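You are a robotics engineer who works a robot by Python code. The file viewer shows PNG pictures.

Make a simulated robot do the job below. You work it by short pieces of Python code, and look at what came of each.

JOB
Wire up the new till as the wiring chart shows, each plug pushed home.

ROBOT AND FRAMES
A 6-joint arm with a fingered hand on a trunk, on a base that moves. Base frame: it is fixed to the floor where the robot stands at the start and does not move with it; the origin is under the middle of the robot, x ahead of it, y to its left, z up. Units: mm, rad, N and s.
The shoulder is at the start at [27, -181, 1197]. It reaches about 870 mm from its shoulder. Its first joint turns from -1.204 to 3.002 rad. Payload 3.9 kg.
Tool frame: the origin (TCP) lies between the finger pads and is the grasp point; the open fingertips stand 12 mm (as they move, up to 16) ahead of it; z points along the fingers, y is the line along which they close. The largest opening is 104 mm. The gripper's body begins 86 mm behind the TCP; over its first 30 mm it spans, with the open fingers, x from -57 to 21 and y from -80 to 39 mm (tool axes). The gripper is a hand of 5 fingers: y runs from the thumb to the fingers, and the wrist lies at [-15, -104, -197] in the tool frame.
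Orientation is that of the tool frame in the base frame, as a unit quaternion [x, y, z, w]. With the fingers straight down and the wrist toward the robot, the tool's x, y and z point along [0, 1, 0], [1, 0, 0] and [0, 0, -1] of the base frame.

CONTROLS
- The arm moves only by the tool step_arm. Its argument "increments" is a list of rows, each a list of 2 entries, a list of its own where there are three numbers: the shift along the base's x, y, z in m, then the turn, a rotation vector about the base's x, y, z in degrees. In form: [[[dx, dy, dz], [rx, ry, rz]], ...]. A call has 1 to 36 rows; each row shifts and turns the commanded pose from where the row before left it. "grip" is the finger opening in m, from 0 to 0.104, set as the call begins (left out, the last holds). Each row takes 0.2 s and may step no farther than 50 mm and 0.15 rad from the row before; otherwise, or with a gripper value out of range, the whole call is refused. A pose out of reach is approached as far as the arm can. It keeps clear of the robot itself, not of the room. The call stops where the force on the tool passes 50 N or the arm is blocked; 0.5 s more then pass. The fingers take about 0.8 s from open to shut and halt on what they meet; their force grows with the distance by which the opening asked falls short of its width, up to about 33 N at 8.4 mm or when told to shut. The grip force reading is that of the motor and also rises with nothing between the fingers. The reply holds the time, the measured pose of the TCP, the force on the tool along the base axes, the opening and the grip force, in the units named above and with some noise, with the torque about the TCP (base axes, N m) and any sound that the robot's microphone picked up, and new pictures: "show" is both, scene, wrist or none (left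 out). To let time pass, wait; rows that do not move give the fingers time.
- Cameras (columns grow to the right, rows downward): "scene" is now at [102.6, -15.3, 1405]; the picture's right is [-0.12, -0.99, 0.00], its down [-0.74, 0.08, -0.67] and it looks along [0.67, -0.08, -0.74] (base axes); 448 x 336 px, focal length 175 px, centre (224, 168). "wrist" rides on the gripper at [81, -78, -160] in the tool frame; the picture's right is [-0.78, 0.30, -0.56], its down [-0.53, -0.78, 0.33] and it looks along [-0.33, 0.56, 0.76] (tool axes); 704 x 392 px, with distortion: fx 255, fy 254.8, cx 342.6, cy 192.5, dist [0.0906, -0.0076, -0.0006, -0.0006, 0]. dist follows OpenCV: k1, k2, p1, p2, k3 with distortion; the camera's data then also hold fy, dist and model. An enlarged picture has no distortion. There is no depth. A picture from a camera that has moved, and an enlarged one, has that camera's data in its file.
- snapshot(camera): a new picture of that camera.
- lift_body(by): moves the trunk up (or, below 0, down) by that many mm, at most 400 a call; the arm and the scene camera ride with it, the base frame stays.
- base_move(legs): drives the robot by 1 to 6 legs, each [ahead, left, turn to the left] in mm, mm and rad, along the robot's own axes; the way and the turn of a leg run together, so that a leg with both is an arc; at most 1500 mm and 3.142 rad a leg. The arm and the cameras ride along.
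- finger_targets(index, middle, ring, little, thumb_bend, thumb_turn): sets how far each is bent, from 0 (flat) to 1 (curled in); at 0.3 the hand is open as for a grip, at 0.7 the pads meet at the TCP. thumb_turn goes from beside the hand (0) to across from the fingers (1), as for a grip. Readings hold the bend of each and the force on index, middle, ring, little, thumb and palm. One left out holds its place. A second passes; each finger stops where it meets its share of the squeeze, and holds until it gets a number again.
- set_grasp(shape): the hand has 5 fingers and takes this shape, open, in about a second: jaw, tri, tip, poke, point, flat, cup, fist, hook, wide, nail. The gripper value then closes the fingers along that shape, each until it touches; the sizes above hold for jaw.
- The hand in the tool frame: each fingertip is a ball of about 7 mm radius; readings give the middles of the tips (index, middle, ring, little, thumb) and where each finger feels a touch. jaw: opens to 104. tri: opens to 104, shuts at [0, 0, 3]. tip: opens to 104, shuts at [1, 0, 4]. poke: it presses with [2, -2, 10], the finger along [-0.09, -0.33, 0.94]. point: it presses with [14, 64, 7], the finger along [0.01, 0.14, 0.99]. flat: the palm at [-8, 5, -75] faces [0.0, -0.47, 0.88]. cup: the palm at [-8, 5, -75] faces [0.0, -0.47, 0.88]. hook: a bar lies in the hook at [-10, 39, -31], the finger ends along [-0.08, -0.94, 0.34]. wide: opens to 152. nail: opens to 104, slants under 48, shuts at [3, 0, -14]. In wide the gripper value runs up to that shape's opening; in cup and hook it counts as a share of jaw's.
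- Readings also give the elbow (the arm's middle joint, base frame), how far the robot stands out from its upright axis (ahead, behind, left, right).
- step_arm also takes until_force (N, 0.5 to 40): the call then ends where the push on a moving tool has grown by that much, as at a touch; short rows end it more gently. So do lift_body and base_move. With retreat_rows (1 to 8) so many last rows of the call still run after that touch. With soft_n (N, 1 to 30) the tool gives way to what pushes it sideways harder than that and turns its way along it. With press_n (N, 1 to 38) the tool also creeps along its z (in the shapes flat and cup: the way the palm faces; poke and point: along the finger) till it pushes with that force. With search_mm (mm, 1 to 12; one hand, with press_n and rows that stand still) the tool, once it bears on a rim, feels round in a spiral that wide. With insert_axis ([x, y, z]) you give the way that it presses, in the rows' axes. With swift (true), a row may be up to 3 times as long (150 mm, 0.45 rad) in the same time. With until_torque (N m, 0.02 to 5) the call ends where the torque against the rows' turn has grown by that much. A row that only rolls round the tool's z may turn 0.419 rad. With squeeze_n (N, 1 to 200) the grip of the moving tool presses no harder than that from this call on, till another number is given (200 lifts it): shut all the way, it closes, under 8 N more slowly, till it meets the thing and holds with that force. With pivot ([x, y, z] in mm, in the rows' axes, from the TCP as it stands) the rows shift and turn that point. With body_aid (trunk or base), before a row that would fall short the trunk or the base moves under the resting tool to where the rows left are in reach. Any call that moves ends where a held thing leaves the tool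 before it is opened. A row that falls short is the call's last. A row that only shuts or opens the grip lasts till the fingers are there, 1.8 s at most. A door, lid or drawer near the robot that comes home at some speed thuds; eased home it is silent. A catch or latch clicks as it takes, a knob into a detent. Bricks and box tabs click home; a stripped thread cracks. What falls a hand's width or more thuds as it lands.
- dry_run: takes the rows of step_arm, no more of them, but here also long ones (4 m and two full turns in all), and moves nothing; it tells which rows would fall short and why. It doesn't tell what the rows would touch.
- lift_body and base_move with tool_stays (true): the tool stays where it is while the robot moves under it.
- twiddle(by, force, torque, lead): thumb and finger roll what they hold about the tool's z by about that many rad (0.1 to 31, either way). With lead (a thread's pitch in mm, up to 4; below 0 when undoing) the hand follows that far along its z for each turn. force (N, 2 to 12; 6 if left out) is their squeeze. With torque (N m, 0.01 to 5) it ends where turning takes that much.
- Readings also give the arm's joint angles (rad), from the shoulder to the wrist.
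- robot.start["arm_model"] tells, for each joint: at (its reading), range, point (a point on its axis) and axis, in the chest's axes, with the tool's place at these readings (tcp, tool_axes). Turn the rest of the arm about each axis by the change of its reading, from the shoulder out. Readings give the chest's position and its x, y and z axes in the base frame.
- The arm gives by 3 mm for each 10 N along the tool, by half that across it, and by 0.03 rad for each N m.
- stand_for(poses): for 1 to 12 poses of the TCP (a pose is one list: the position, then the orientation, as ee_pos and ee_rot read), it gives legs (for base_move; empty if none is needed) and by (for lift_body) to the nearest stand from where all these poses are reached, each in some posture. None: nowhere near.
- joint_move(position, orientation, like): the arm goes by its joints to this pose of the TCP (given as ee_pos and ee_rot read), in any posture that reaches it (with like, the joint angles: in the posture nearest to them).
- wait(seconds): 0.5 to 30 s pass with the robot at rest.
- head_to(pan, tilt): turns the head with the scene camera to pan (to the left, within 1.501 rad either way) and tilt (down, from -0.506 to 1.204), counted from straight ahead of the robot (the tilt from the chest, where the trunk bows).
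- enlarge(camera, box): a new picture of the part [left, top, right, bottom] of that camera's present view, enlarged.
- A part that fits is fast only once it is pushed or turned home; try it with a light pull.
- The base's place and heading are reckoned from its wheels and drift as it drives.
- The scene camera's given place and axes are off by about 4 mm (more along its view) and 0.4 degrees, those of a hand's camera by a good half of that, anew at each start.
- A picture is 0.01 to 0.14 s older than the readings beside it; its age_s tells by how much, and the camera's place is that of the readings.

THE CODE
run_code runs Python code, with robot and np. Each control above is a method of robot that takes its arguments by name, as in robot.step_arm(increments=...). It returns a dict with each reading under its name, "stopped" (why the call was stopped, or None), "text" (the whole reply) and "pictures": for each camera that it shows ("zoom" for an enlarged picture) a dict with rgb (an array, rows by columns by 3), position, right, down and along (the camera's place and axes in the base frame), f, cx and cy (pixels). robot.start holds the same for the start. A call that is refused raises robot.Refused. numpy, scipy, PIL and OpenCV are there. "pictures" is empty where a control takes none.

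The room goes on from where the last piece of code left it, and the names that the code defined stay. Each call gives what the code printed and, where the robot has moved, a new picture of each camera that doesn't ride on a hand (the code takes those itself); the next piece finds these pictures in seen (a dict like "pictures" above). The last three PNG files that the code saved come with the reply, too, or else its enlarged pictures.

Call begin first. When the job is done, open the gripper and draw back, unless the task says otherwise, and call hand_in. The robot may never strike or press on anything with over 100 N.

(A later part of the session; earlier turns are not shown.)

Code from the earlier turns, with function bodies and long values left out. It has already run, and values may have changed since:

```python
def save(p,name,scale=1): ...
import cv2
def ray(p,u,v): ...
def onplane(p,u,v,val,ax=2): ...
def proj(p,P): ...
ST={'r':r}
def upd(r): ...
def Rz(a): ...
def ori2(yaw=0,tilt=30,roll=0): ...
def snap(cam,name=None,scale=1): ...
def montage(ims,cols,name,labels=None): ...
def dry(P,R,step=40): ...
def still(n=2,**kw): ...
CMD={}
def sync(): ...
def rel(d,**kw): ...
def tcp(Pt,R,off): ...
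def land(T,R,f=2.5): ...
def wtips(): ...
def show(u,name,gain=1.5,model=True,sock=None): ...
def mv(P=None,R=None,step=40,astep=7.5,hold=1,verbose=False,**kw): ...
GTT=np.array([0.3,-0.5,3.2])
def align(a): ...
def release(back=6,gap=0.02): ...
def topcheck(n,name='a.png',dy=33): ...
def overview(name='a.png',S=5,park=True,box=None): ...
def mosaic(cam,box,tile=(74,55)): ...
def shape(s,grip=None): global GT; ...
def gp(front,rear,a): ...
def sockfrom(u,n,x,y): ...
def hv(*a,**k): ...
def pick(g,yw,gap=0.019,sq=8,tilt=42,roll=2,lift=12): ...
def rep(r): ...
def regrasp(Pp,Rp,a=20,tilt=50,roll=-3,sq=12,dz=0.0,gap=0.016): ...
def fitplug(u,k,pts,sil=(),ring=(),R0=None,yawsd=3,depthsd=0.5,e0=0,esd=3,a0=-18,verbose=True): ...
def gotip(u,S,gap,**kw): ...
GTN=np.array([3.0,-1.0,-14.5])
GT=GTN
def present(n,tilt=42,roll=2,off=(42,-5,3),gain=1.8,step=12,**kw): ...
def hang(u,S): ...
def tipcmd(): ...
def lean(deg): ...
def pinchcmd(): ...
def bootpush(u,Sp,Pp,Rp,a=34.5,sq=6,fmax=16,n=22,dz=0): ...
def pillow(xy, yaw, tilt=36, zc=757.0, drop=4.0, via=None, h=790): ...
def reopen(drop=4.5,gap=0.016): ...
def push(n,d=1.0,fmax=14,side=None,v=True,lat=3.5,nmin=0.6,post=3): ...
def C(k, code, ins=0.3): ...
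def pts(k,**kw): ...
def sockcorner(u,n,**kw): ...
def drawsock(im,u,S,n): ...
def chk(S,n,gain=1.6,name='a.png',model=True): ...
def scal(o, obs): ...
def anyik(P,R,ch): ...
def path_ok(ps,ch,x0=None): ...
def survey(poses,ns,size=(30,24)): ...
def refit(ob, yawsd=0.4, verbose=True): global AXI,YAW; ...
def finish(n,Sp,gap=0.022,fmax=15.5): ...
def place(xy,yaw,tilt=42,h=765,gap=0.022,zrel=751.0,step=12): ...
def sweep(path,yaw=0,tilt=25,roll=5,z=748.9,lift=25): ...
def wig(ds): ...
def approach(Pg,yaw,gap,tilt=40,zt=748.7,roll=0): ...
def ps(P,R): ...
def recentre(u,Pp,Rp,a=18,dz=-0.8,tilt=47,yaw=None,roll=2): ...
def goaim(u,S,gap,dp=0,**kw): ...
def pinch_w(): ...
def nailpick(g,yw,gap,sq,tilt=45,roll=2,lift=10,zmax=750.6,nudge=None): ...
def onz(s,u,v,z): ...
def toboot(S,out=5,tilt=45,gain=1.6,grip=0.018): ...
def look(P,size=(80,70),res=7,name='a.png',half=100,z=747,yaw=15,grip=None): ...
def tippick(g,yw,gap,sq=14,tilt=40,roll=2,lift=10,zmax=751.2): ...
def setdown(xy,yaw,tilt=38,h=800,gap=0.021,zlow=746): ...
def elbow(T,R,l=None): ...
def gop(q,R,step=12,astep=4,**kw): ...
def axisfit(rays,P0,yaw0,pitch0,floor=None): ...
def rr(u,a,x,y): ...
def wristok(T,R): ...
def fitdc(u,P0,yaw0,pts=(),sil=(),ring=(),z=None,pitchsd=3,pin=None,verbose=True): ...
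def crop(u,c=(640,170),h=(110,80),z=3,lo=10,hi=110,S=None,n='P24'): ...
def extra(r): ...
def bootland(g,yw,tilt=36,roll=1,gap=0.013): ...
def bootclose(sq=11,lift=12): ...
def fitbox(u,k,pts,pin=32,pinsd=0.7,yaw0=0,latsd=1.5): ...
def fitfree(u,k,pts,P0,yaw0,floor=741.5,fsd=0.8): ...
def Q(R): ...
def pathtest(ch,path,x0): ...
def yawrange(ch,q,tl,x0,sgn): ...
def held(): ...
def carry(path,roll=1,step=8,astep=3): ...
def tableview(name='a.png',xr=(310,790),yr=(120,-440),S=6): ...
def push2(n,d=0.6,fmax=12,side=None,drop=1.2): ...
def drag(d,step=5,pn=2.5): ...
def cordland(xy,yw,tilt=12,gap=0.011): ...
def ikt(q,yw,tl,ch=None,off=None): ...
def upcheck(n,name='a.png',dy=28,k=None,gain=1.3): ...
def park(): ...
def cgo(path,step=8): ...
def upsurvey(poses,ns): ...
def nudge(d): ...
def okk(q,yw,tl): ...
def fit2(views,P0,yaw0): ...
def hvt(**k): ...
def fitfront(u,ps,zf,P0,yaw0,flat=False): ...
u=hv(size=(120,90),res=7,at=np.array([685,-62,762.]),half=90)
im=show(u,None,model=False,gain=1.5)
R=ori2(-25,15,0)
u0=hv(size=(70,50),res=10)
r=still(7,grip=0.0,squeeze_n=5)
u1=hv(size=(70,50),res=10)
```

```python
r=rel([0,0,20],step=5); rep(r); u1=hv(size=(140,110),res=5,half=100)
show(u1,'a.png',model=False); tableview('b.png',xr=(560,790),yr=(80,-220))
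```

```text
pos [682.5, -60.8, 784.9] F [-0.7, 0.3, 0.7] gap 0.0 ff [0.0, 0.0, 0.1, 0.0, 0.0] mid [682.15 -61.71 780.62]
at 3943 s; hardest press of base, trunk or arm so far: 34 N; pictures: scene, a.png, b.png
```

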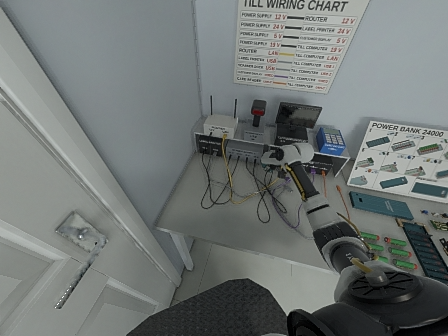

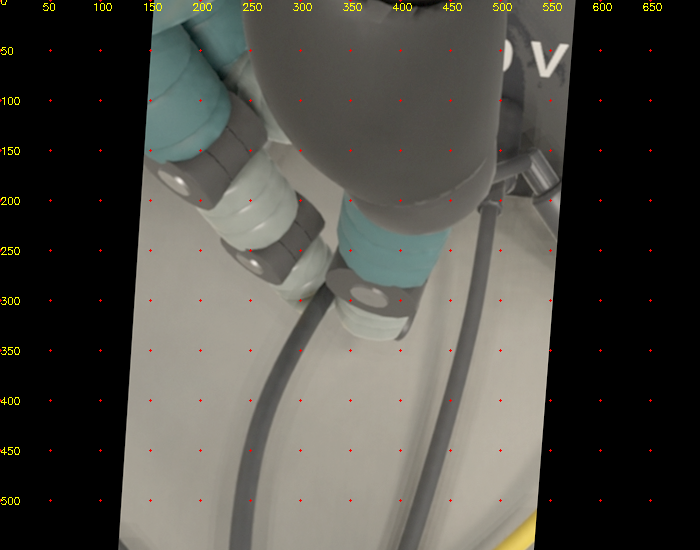

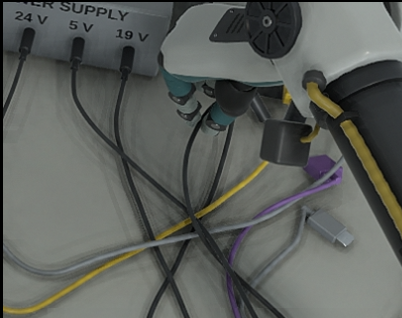

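```python
R=CMD['R']
r=mv(tcp([690,-68,825],R,GT),step=8); rep(r); u1=hv(size=(160,130),res=4.5,half=120,at=pinchcmd()+[25,-15,-25])
r=mv(tcp([695,-72,855],R,GT),step=8); rep(r); u2=hv(size=(160,130),res=4.5,half=120,at=pinchcmd()+[25,-15,-35])
montage([show(x,None,model=False,gain=1.5) for x in (u1,u2)],2,'a.png'); tableview('b.png',xr=(560,790),yr=(80,-220))
```

```text
pos [689.7, -67.4, 828.7] F [-0.1, -0.1, 0.0] gap 0.0 ff [0.1, 0.0, 0.0, 0.0, 0.0] mid [689.35 -68.31 824.43]  
pos [694.6, -68.9, 857.8] F [0.5, 0.2, -1.0] gap 0.0 ff [0.0, 0.0, 0.0, 0.0, 0.0] mid [694.24 -69.82 853.53]
at 3947 s; hardest press of base, trunk or arm so far: 34 N; pictures: scene, a.png, b.png
```

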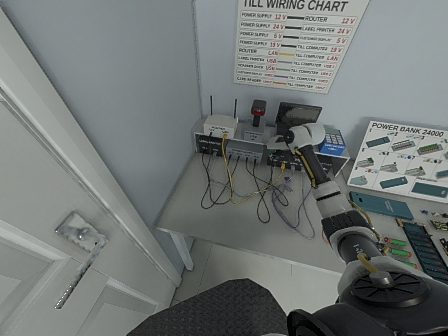

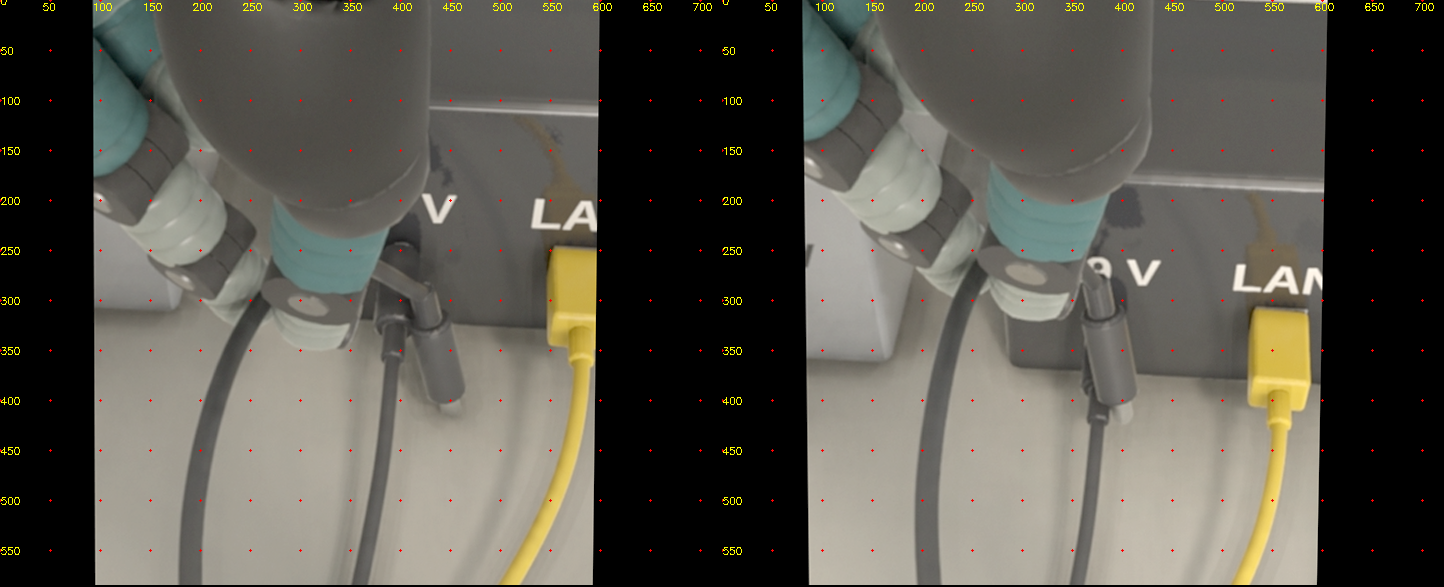

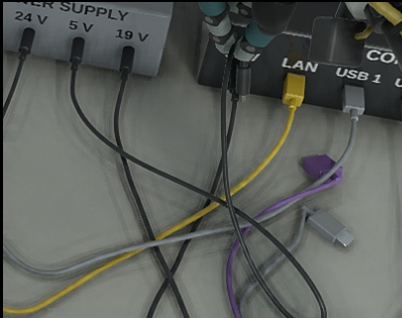

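```python
r=mv(tcp([690,-70,875],CMD['R'],GT),step=8)
R=ori2(2,15,0)
r=mv(tcp([680,-42,875],R,GT),R,step=6,astep=3); rep(r); u1=hv(size=(160,130),res=4.5,half=120,at=pinchcmd()+[35,-5,-45])
r=mv(tcp([680,-42,850],R,GT),R,step=6,astep=3); rep(r); u2=hv(size=(160,130),res=4.5,half=120,at=pinchcmd()+[35,-5,-45])
montage([show(x,None,model=False,gain=1.5) for x in (u1,u2)],2,'a.png'); tableview('b.png',xr=(560,790),yr=(80,-220))
```

```text
pos [680.2, -41.2, 878.7] F [-0.4, 0.2, -0.4] gap 0.0 ff [0.1, 0.0, 0.0, 0.0, 0.1] mid [680.28 -42.11 874.41]  
pos [680.3, -41.1, 852.2] F [0.4, 0.1, -0.3] gap 0.0 ff [0.0, 0.1, 0.0, 0.1, 0.0] mid [680.37 -42.04 847.92]
at 3953 s; hardest press of base, trunk or arm so far: 34 N; pictures: scene, a.png, b.png
```

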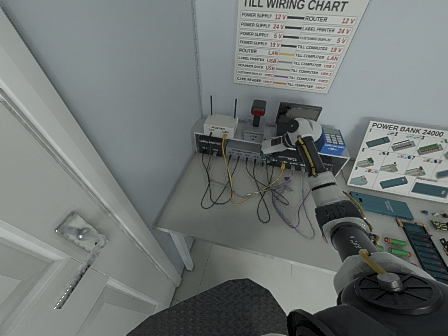

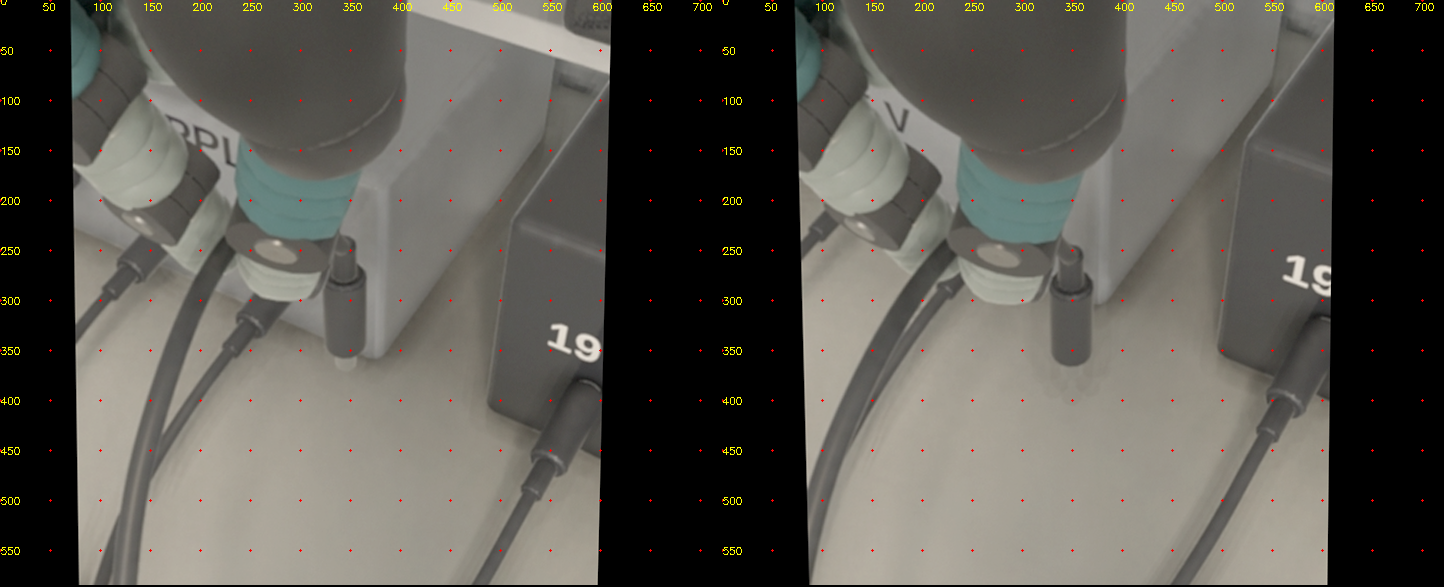

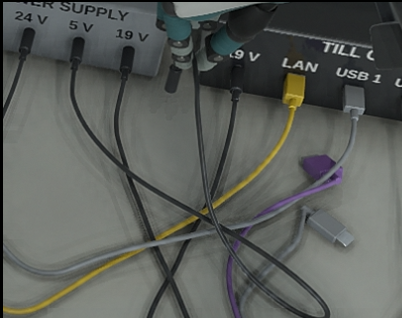

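```python
D=np.linalg.norm(pinchcmd()+[35,-5,-45]-u2['position'])
for x,y,wpx in ((349,288,42),(349,352,39.5)):
    o,d=ray(u2,x,y); d=d/np.linalg.norm(d); print(o+d*D*10.8*4.5/wpx)
```

```text
[738.38 -32.04 776.71]
[737.75 -32.17 751.77]
at 3953 s; hardest press of base, trunk or arm so far: 34 N; pictures: none, as the robot has not moved
```

```python
R=CMD['R']
for q in ([672,-50,852],[668,-50,845],[655,-50,841],[640,-50,831],[628,-50,817],[620,-50,802]):
    r=mv(tcp(q,R,GT),R,step=6)
rep(r); u1=hv(size=(160,130),res=4.5,half=120,at=np.array([690,-42,750.]))
show(u1,'a.png',model=False); tableview('b.png',xr=(540,790),yr=(80,-220))
```

```text
pos [618.5, -49.5, 805.2] F [0.4, -0.1, 0.4] gap 0.0 ff [0.0, 0.0, 0.0, 0.0, 0.1] mid [618.6  -50.43 800.92]
at 3960 s; hardest press of base, trunk or arm so far: 34 N; pictures: scene, a.png, b.png
```

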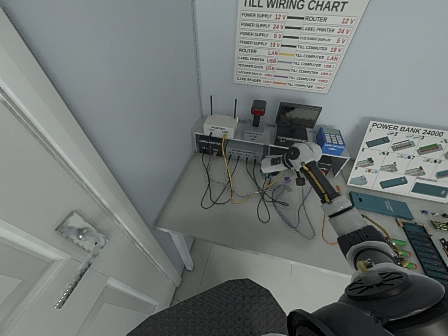

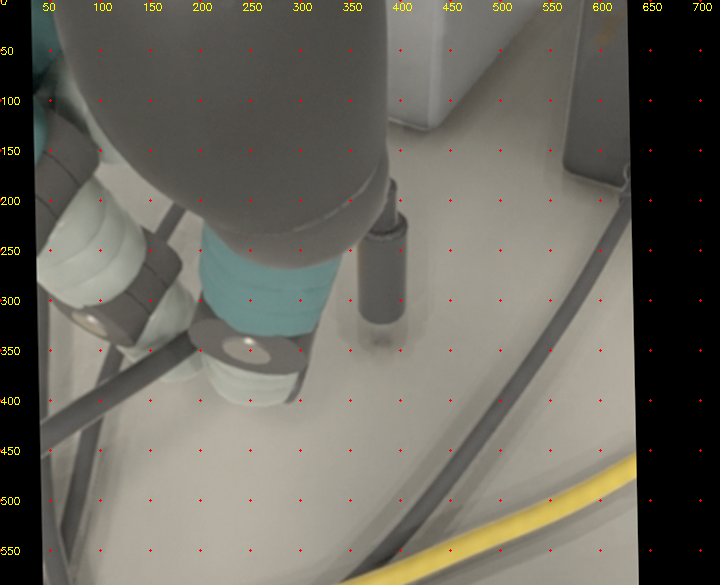

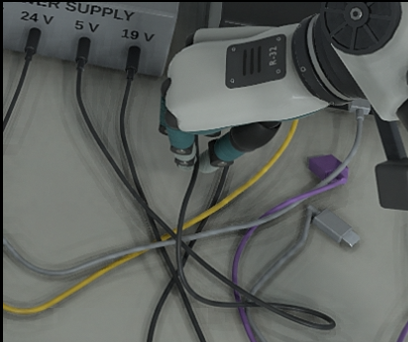

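```python
R=CMD['R']
for q in ([622,-50,818],[660,-48,822],[660,-48,800],[658,-48,786]):
    r=mv(tcp(q,R,GT),R,step=6)
rep(r); u1=hv(size=(160,130),res=4.5,half=120,at=np.array([700,-42,750.]))
show(u1,'a.png',model=False); tableview('b.png',xr=(540,790),yr=(80,-220))
```

```text
pos [656.4, -48.7, 790.2] F [-1.0, 0.1, -0.5] gap 0.0 ff [0.1, 0.0, 0.0, 0.0, 0.0] mid [656.34 -49.55 785.72]
at 3965 s; hardest press of base, trunk or arm so far: 34 N; pictures: scene, a.png, b.png
```

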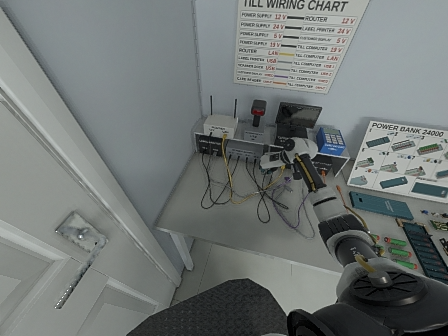

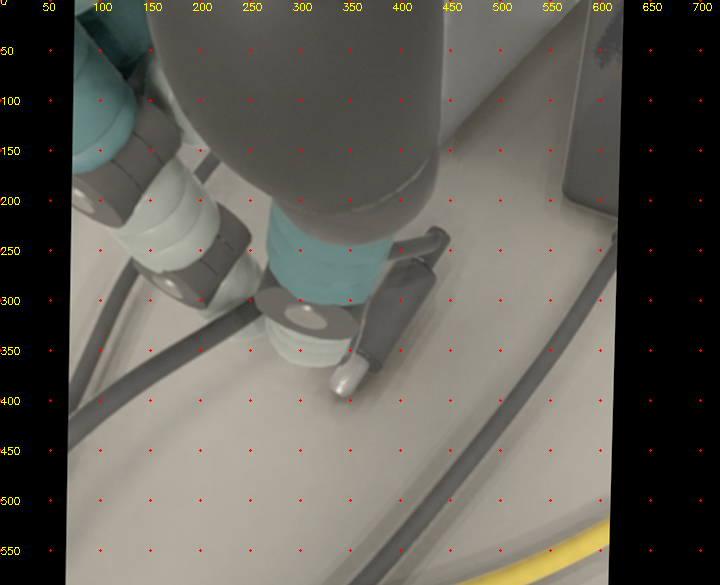

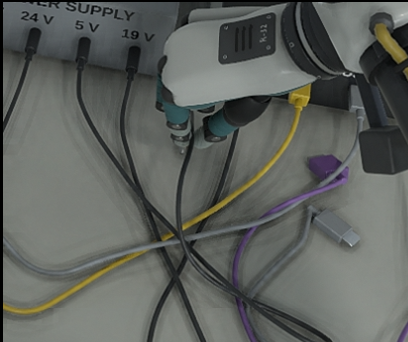

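```python
R=CMD['R']; ims=[]
for q in ([650,-48,810],[650,-48,850],[668,-48,858]):
    r=mv(tcp(q,R,GT),R,step=8)
upd(robot.wait(seconds=1.0))
for q in ([668,-48,845],[663,-48,828]):
    r=mv(tcp(q,R,GT),R,step=6)
    u1=hv(size=(140,120),res=4.5,half=120,at=np.array([715,-42,760.])); im=show(u1,None,model=False)
    for x in (700,720,740):
        c=proj(u1,[x,-42,741.5])[0]; cv2.drawMarker(im,(int(c[0]),int(c[1])),(255,0,255),cv2.MARKER_CROSS,10)
    ims.append(im)
montage(ims,2,'a.png'); sb=tableview('b.png',xr=(540,790),yr=(80,-220))
```

```text
at 3973 s; hardest press of base, trunk or arm so far: 34 N; pictures: scene, a.png, b.png
```

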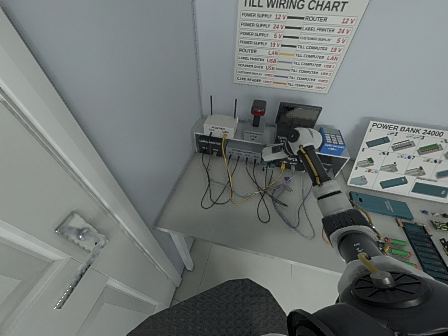

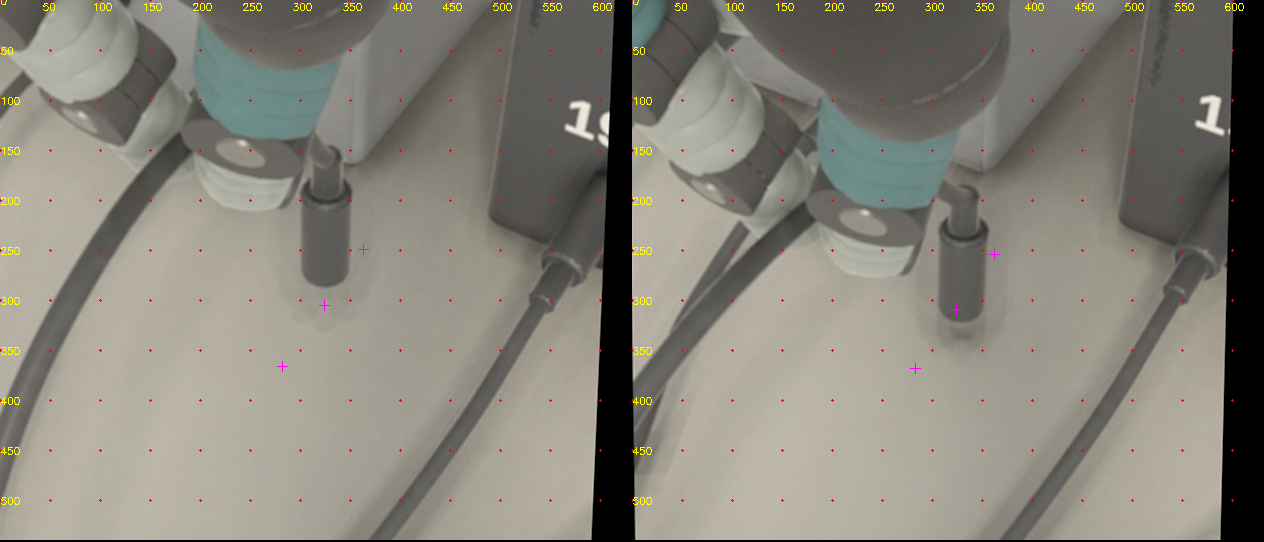

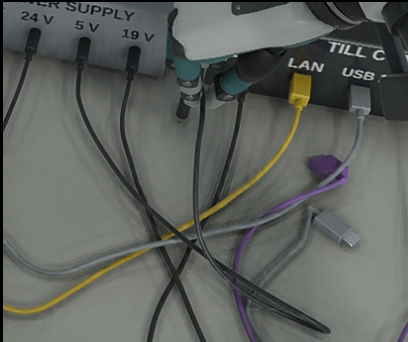

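```python
R=CMD['R']; ims=[]
for q in ([668,-46,840],[678,-46,840]): r=mv(tcp(q,R,GT),R,step=5)
upd(robot.wait(seconds=1.0))
for q,lk in (([676,-46,826],0),([669,-46,812],0),([663,-46,798],1),([659,-46,784],1),([650,-46,776],1)):
    r=mv(tcp(q,R,GT),R,step=5)
    if lk:
        u1=hv(size=(130,110),res=4.5,half=120,at=np.array([715,-42,760.])); im=show(u1,None,model=False)
        for x in (700,720,740):
            c=proj(u1,[x,-42,741.5])[0]; cv2.drawMarker(im,(int(c[0]),int(c[1])),(255,0,255),cv2.MARKER_CROSS,10)
        ims.append(im)
montage(ims,3,'a.png'); sb=tableview('b.png',xr=(540,790),yr=(80,-220))
```

```text
at 3984 s; hardest press of base, trunk or arm so far: 34 N; pictures: scene, a.png, b.png
```

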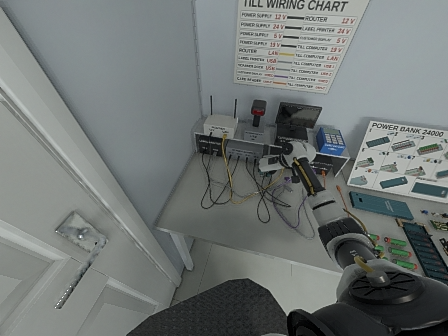

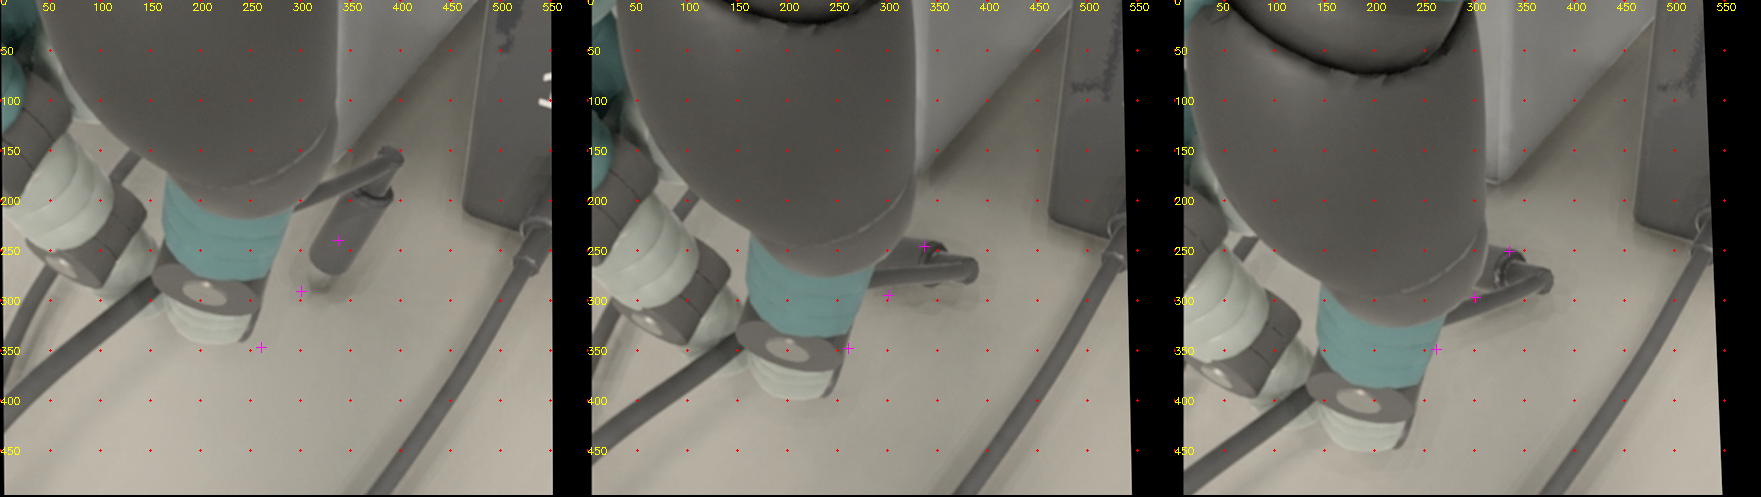

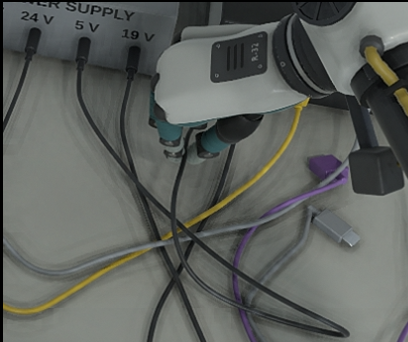

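```python
R=CMD['R']; ims=[]
for q,lk in (([635,-50,775],1),([615,-55,778],1)):
    r=mv(tcp(q,R,GT),R,step=4)
    if lk:
        u1=hv(size=(130,110),res=4.5,half=120,at=np.array([705,-42,750.])); im=show(u1,None,model=False)
        for x in (680,700,720,740):
            c=proj(u1,[x,-42,741.5])[0]; cv2.drawMarker(im,(int(c[0]),int(c[1])),(255,0,255),cv2.MARKER_CROSS,10)
        ims.append(im)
montage(ims,2,'a.png'); sb=tableview('b.png',xr=(540,790),yr=(80,-220))
```

```text
at 3988 s; hardest press of base, trunk or arm so far: 34 N; pictures: scene, a.png, b.png
```

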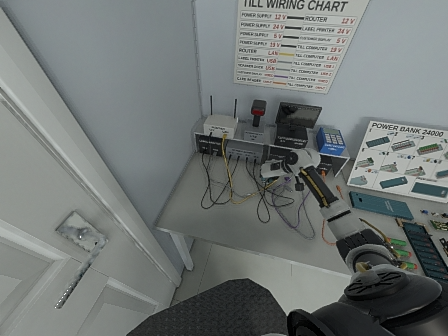

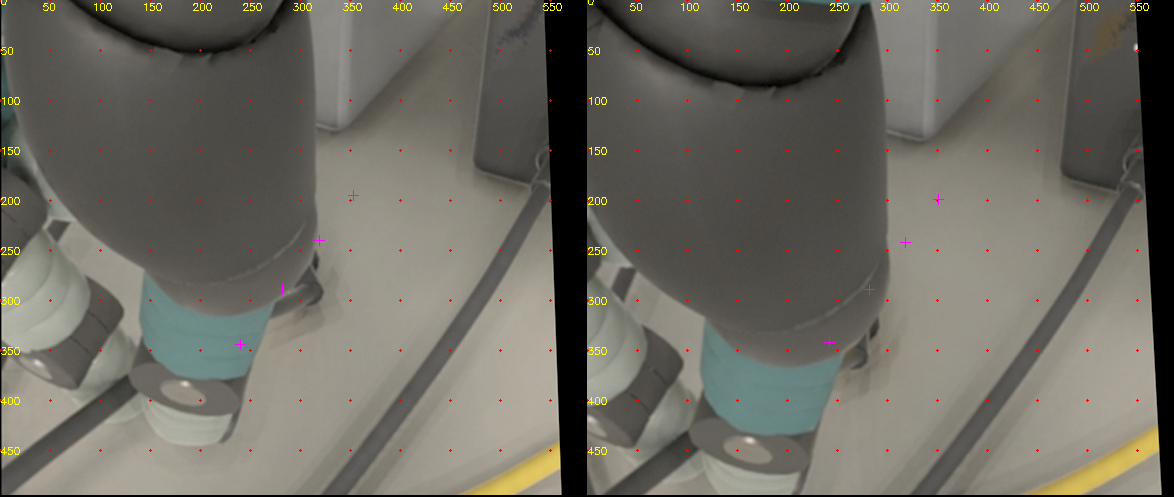

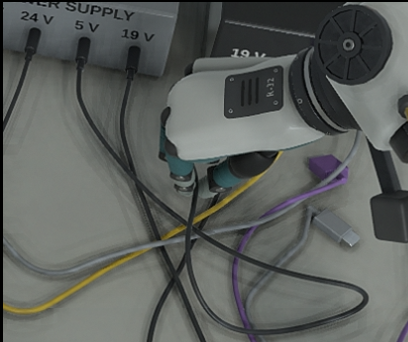

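```python
R=CMD['R']
r=mv(tcp([617,-55,772],R,GT),R,step=4)
r=still(5,grip=0.014); r=rel([0,0,35],step=8)
shape('nail',0.05)
pw=look([695,-42],size=(110,100),res=7); sb=tableview('b.png',xr=(440,790),yr=(80,-260))
```

```text
at 3999 s; hardest press of base, trunk or arm so far: 34 N; pictures: scene, a.png, b.png
```

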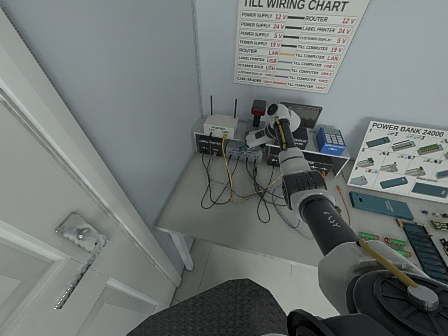

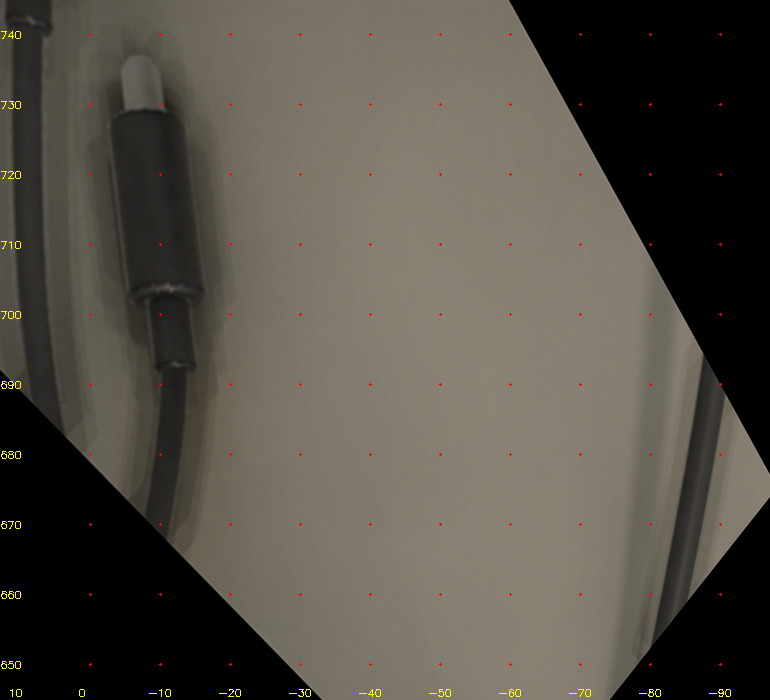

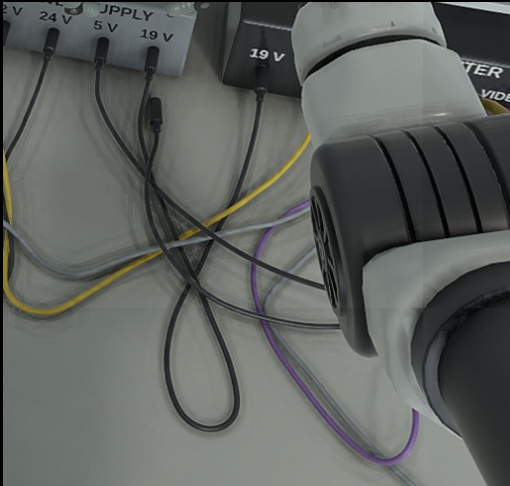

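```python
for (x,y,z) in ((742,9,770.4),(720,8.7,767),(705,8,764),(690,6.3,761)):
    X=np.array([x,y,747.]); o=pw['position']; print((o+(X-o)*(z-o[2])/(747-o[2])).round(1))
print(GTN,GTT)
yw=6.0; F0=np.array([729,-8.0]); ax=np.array([np.cos(np.radians(yw)),np.sin(np.radians(yw))]); g=F0-ax*22.5; print(g)
R=ori2(yw,29,2); 
T=tcp([g[0],g[1],749.5],R,GT); print(dry(T,R),elbow(T,R),wristok(T,R))
r=mv(T+[0,-9,60],R,step=15,astep=5,grip=0.015); r=mv(T+[0,-9,28],R,step=8); rep(r); print(wtips())
u0=hv(size=(90,70),res=8,at=np.array([g[0],g[1],755.])); show(u0,'a.png',model=False,gain=1.6)
```

```text
[730.    0.4 770.4]
[711.6   1.4 767. ]
[698.9   1.8 764. ]
[685.9   1.3 761. ]
[  3.   -1.  -14.5] [ 0.3 -0.5  3.2]
[706.62 -10.35]
every row is in reach (1.02, 963) (np.True_, array([ 646., -126.,  914.]), 115)
pos [716.9, -17.3, 767.1] F [0.1, 0.5, 0.1] gap 15.3 ff [0.0, 0.1, 0.1, 0.0, 0.1] mid [707.74 -19.54 778.92]  
(array([706.  ,  -3.73, 779.16]), array([709.48, -35.34, 778.68]))
at 4002 s; hardest press of base, trunk or arm so far: 34 N; pictures: scene, a.png
```

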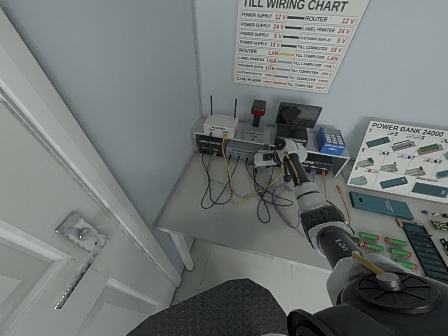

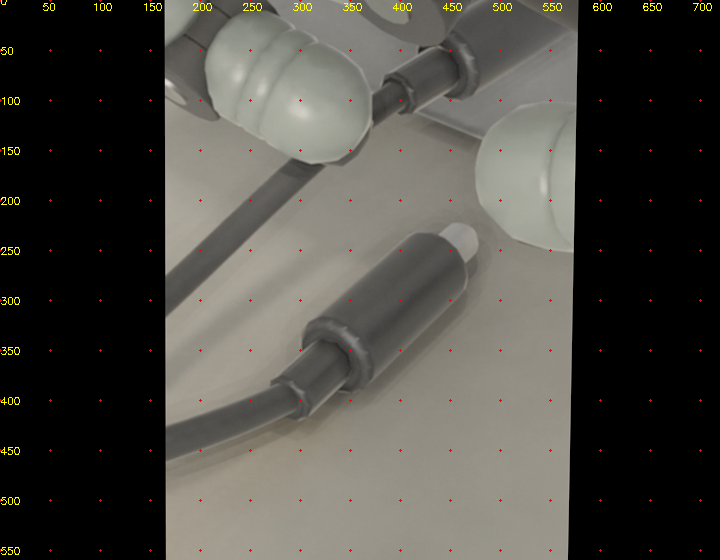

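```python
R=ori2(0,29,2); T=tcp([684,-13.5,749.5],R,GT)
r=mv(T+[0,0,30],R,step=8,grip=0.009); r=mv(T+[0,0,12],R,step=5); land(T,R); rep(ST['r'])
u0=hv(size=(90,70),res=7)
rel([0,0,0.8],step=1)
r=rel([2,-27,0],step=3); rep(r); u1=hv(size=(90,70),res=7)
montage([show(x,None,model=False,gain=1.6) for x in (u0,u1)],2,'a.png')
```

```text
landed [ 0.35 -1.09 -0.01] tips [685.46  -1.65 747.94] [685.14 -25.83 749.85]
pos [694.0, -13.2, 738.3] F [1.2, -0.4, 2.1] gap 9.4 ff [0.1, 0.1, 0.0, 0.0, 0.0] mid [685.3  -13.74 748.9 ]  ["stopped in row 8: the force on the tool changed by as much as was asked; the commanded pose now lies on the row's line, as far along as the tool got"]
pos [696.5, -39.3, 739.5] F [-1.4, 0.7, 0.7] gap 9.9 ff [0.0, 0.1, 0.0, 0.0, 0.1] mid [687.59 -39.46 750.23]
at 4011 s; hardest press of base, trunk or arm so far: 34 N; pictures: scene, a.png
```

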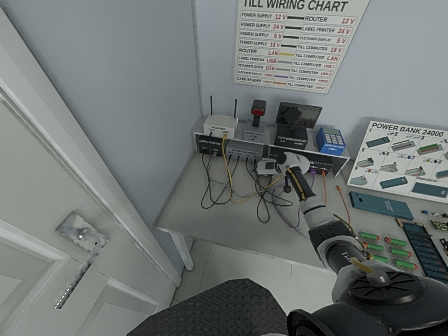

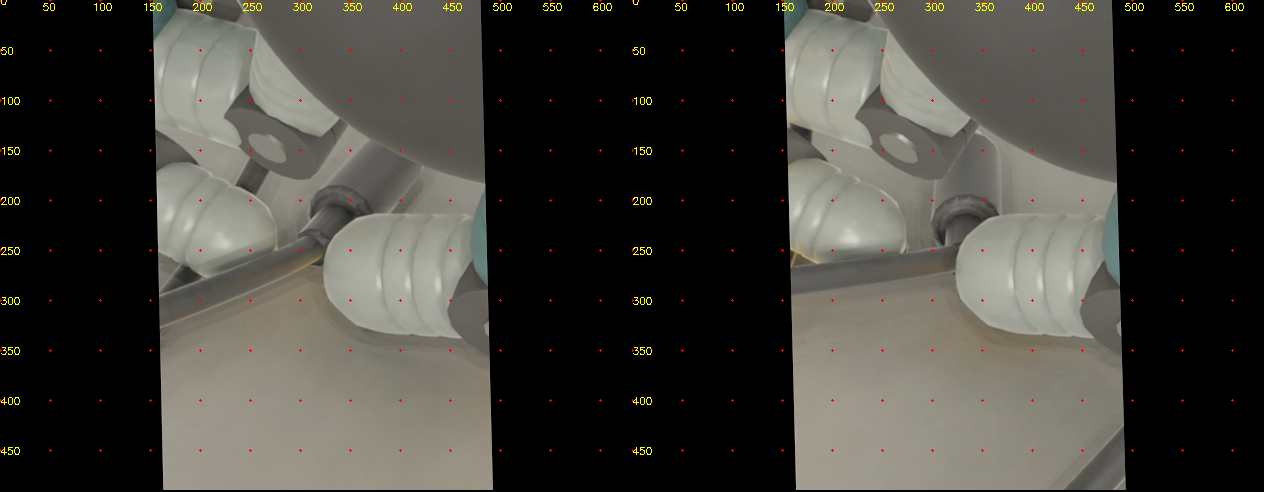

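```python
def plan(u,*ps,z=746.9):
    X=np.array([onplane(u,x,y,z) for x,y in ps]); d=X[-1]-X[0]; print(X.round(1).tolist(),'yaw',np.degrees(np.arctan2(d[1],d[0])).round(1),'len',np.linalg.norm(d).round(1)); return X
r=still(5,grip=0.018); u1=hv(size=(70,56),res=12,at=np.array([705,-32,747.])); show(u1,'a.png',model=False,gain=1.8); print(wtips())
```

```text
(array([687.72, -22.96, 750.55]), array([687.43, -56.7 , 751.22]))
at 4013 s; hardest press of base, trunk or arm so far: 34 N; pictures: scene, a.png
```

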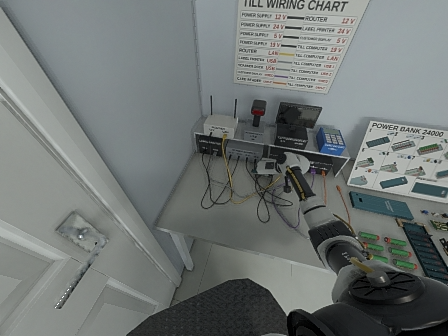

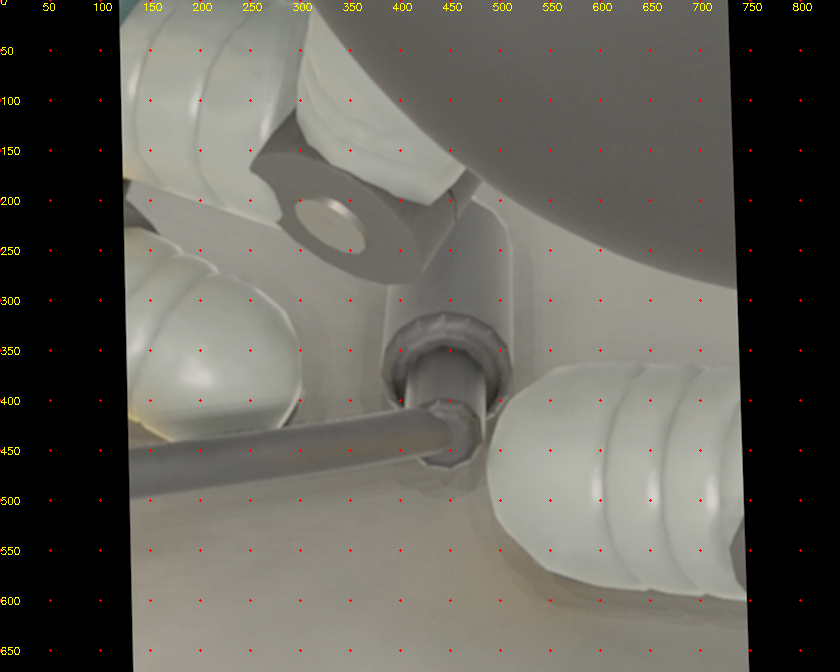

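```python
X=plan(u1,(447,433),(447,372),(452,248))
for yw in (35,30,20):
    R=ori2(yw,29,2); T=tcp([708,-33,749.5],R,GT); print(yw,dry(T,R),elbow(T,R),wristok(T,R))
```

```text
[[691.7, -42.0, 746.9], [700.6, -37.1, 746.9], [721.7, -25.8, 746.9]] yaw 28.4 len 34.1
35 would fall short: row 5 (row 5: the arm is stretched; short by 5.0 mm and 0.122 rad; the last pose is in reach with the trunk moved by -150.0 mm; with body_aid the robot looks for a place from which the rows are in reach) (-1, 0) (np.False_, array([ 711., -164.,  914.]), 49)
30 would fall short: row 4 (row 4: the arm is stretched; short by 5.0 mm and 0.105 rad; the last pose is in reach with the trunk moved by -150.0 mm; with body_aid the robot looks for a place from which the rows are in reach) (-1, 0) (np.False_, array([ 699., -164.,  914.]), 60)
20 every row is in reach (0.62, 1014) (np.True_, array([ 677., -160.,  914.]), 83)
at 4013 s; hardest press of base, trunk or arm so far: 34 N; pictures: scene
```

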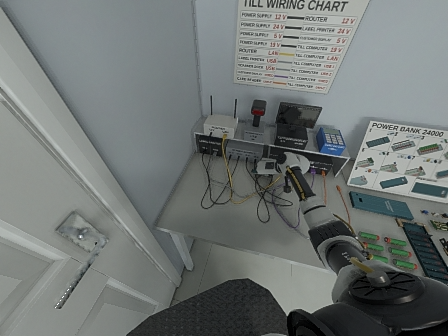

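```python
R=ori2(10,29,2); z=pinchcmd()[2]
r=mv(tcp([700,-38,z],R,GT),R,step=3,astep=2)
r=mv(tcp([711,-41,z],R,GT),R,step=3,astep=2); rep(r)
u1=hv(size=(70,56),res=12,at=np.array([710,-38,747.])); show(u1,'a.png',model=False,gain=1.8); print(wtips())
```

```text
pos [721.4, -38.5, 738.3] F [-1.4, 1.0, 0.9] gap 18.4 ff [0.0, 0.0, 0.1, 0.1, 0.0] mid [711.74 -40.88 749.39]  
(array([709.26, -24.67, 749.55]), array([715.52, -57.19, 749.39]))
at 4017 s; hardest press of base, trunk or arm so far: 34 N; pictures: scene, a.png
```

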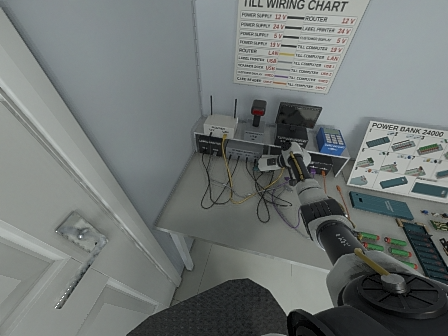

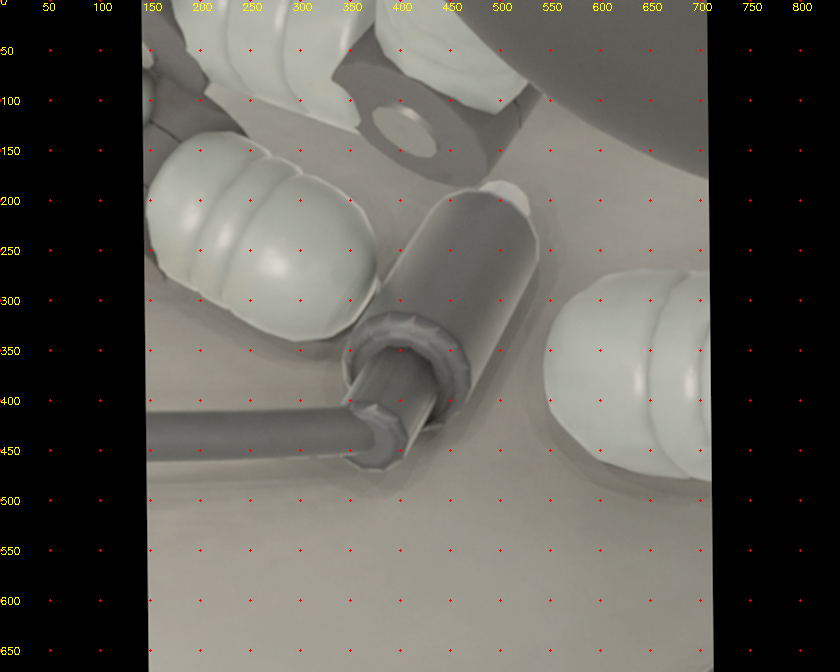

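```python
X=plan(u1,(373,437),(407,371),(480,247))
```

```text
[[695.7, -45.9, 746.9], [705.0, -41.0, 746.9], [726.0, -31.1, 746.9]] yaw 25.9 len 33.7
at 4017 s; hardest press of base, trunk or arm so far: 34 N; pictures: none, as the robot has not moved
```

```python
R=ori2(19,29,2); z=pinchcmd()[2]
r=mv(tcp([708.3,-39.2,z+0.5],R,GT),R,step=2,astep=2); r=still(3,grip=0.015)
r=still(5,press_n=3,insert_axis=[0,0,-1]); rep(r); print(wtips()); u0=hv(size=(60,44),res=12)
show(u0,'a.png',model=False,gain=1.8)
```

```text
pos [717.0, -34.7, 737.7] F [-0.14, -0.69, 1.86] gap 15.6 ff [0.0, 0.0, 0.0, 0.2, 2.6] mid [708.24 -38.25 749.16] touch: [-, -, -, -, [8.3, -11.7, -8.4]] 
(array([703.59, -24.09, 749.36]), array([712.89, -52.41, 748.96]))
at 4022 s; hardest press of base, trunk or arm so far: 34 N; pictures: scene, a.png
```

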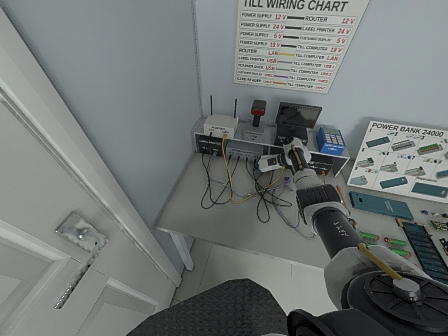

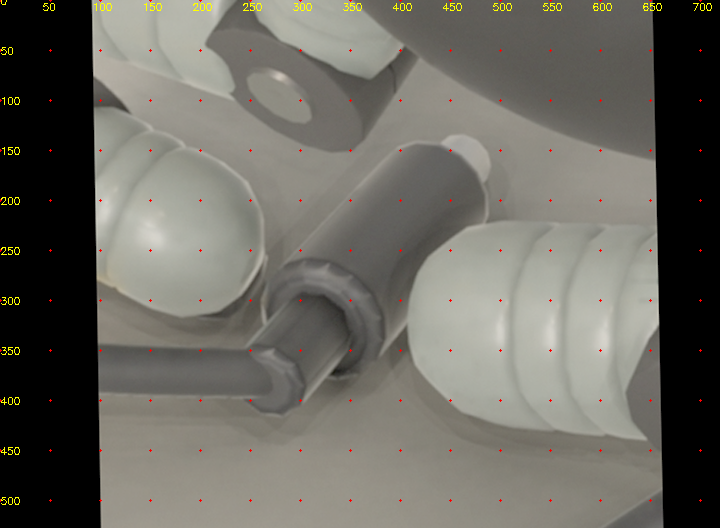

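```python
X=plan(u0,(272,380),(324,318),(428,198))
r=still(7,grip=0.0,squeeze_n=8,press_n=3,insert_axis=[0,0,-1]); rep(r); u1=hv(size=(60,44),res=10)
sync(); r=rel([0,0,10],step=3); rep(r); u2=hv(size=(60,44),res=10)
r=upd(robot.wait(seconds=4)); rep(r); u3=hv(size=(60,44),res=10)
montage([show(x,None,model=False,gain=1.8) for x in (u1,u2,u3)],3,'a.png')
```

```text
[[695.9, -45.0, 746.9], [705.2, -40.4, 746.9], [726.2, -30.2, 746.9]] yaw 26.2 len 33.7
pos [716.7, -34.2, 737.5] F [-0.36, 0.62, 3.09] gap 7.7 ff [8.5, 0.1, 0.0, 0.1, 6.2] mid [708.07 -38.92 749.57] touch: [[2.5, 5.4, -8.9], -, -, -, [0.9, -6.3, -11.4]] 
pos [716.6, -33.9, 745.0] F [-0.3, -0.5, 0.2] gap 6.9 ff [2.9, 0.0, 0.0, 0.0, 2.7] mid [707.17 -38.58 756.57] touch: [[2.1, 3.3, -9.8], -, -, -, [2.5, -6.2, -12.1]] 
pos [716.8, -33.8, 745.2] F [-0.01, 0.0, -0.07] gap 6.9 ff [2.9, 0.0, 0.0, 0.1, 2.9] mid [707.37 -38.48 756.77] touch: [[1.6, 4.5, -10.6], -, -, -, [3.5, -5.4, -13.0]]
at 4030 s; hardest press of base, trunk or arm so far: 34 N; pictures: scene, a.png
```

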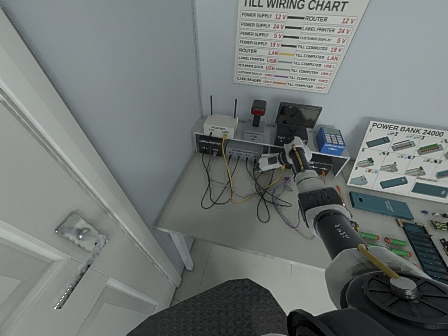

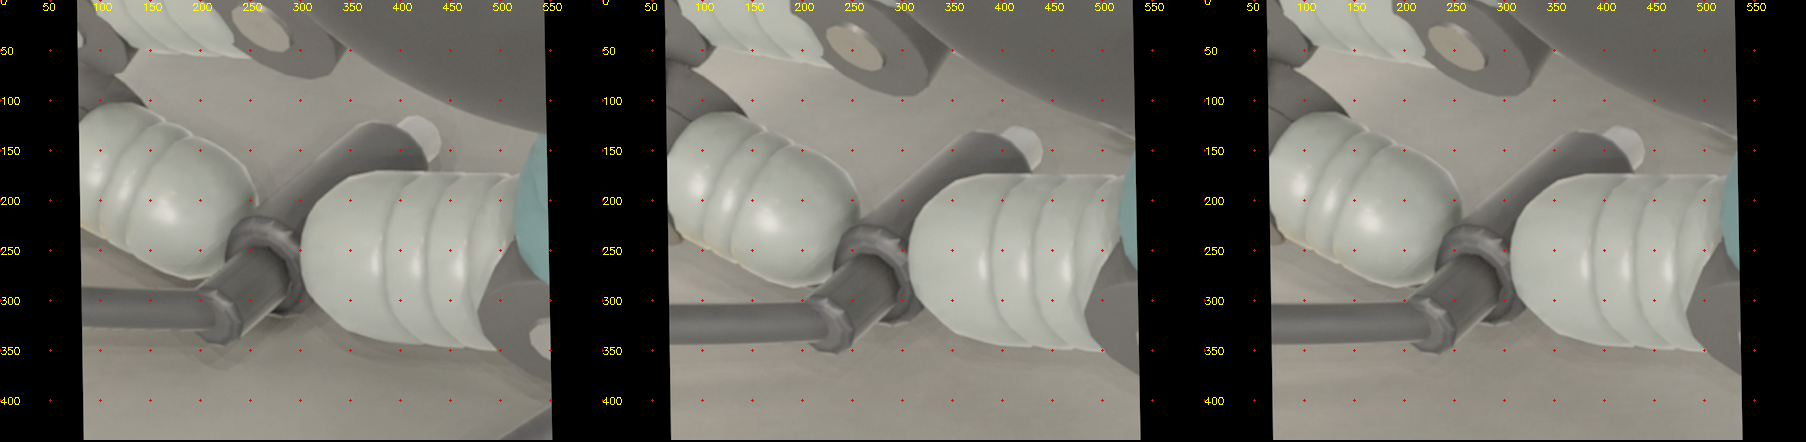

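```python
G=pinch_w(); ax=Rz(20)@[1,0,0]
Pp,Rp=fitdc(u3,G+ax*23,20,pts=[(-36,233,328,0.3),(-26,271,273,0.3),(6.5,417,150,0.5)],sil=[(300,190),(350,146)],pitchsd=15,pin=23)
im0=show(u3,None,gain=1.8)
ok=carry([([705,-55,775],10,29),([700,-80,815],0,29)],roll=2,step=8)
u4=hv(size=(60,44),res=10); im1=show(u4,None,gain=1.8)
r=upd(robot.wait(seconds=3)); rep(r); u5=hv(size=(60,44),res=10); im2=show(u5,None,gain=1.8)
montage([im0,im1,im2],3,'a.png')
```

```text
front [729.6 -32.3 754.   21.4  -1. ] pinch in plug [-23.1   1.9   3.5] res [-1.7 -1.   2.8  1.9 -0.2  0.3 -0.8 -0.6 -0.1 -0.1]
[705, -55, 775] 10 gap 6.9 2.9 2.8 [1.1, 0.1, -0.7] 
[700, -80, 815] 0 gap 6.9 2.9 2.8 [-0.3, 0.0, -0.5] 
pos [711.0, -77.9, 802.9] F [0.07, -0.01, -0.05] gap 6.8 ff [2.8, 0.0, 0.1, 0.1, 2.8] mid [700.26 -79.16 814.05] touch: [[3.8, 4.0, -11.4], -, -, -, [5.0, -6.6, -12.2]]
at 4038 s; hardest press of base, trunk or arm so far: 34 N; pictures: scene, a.png
```

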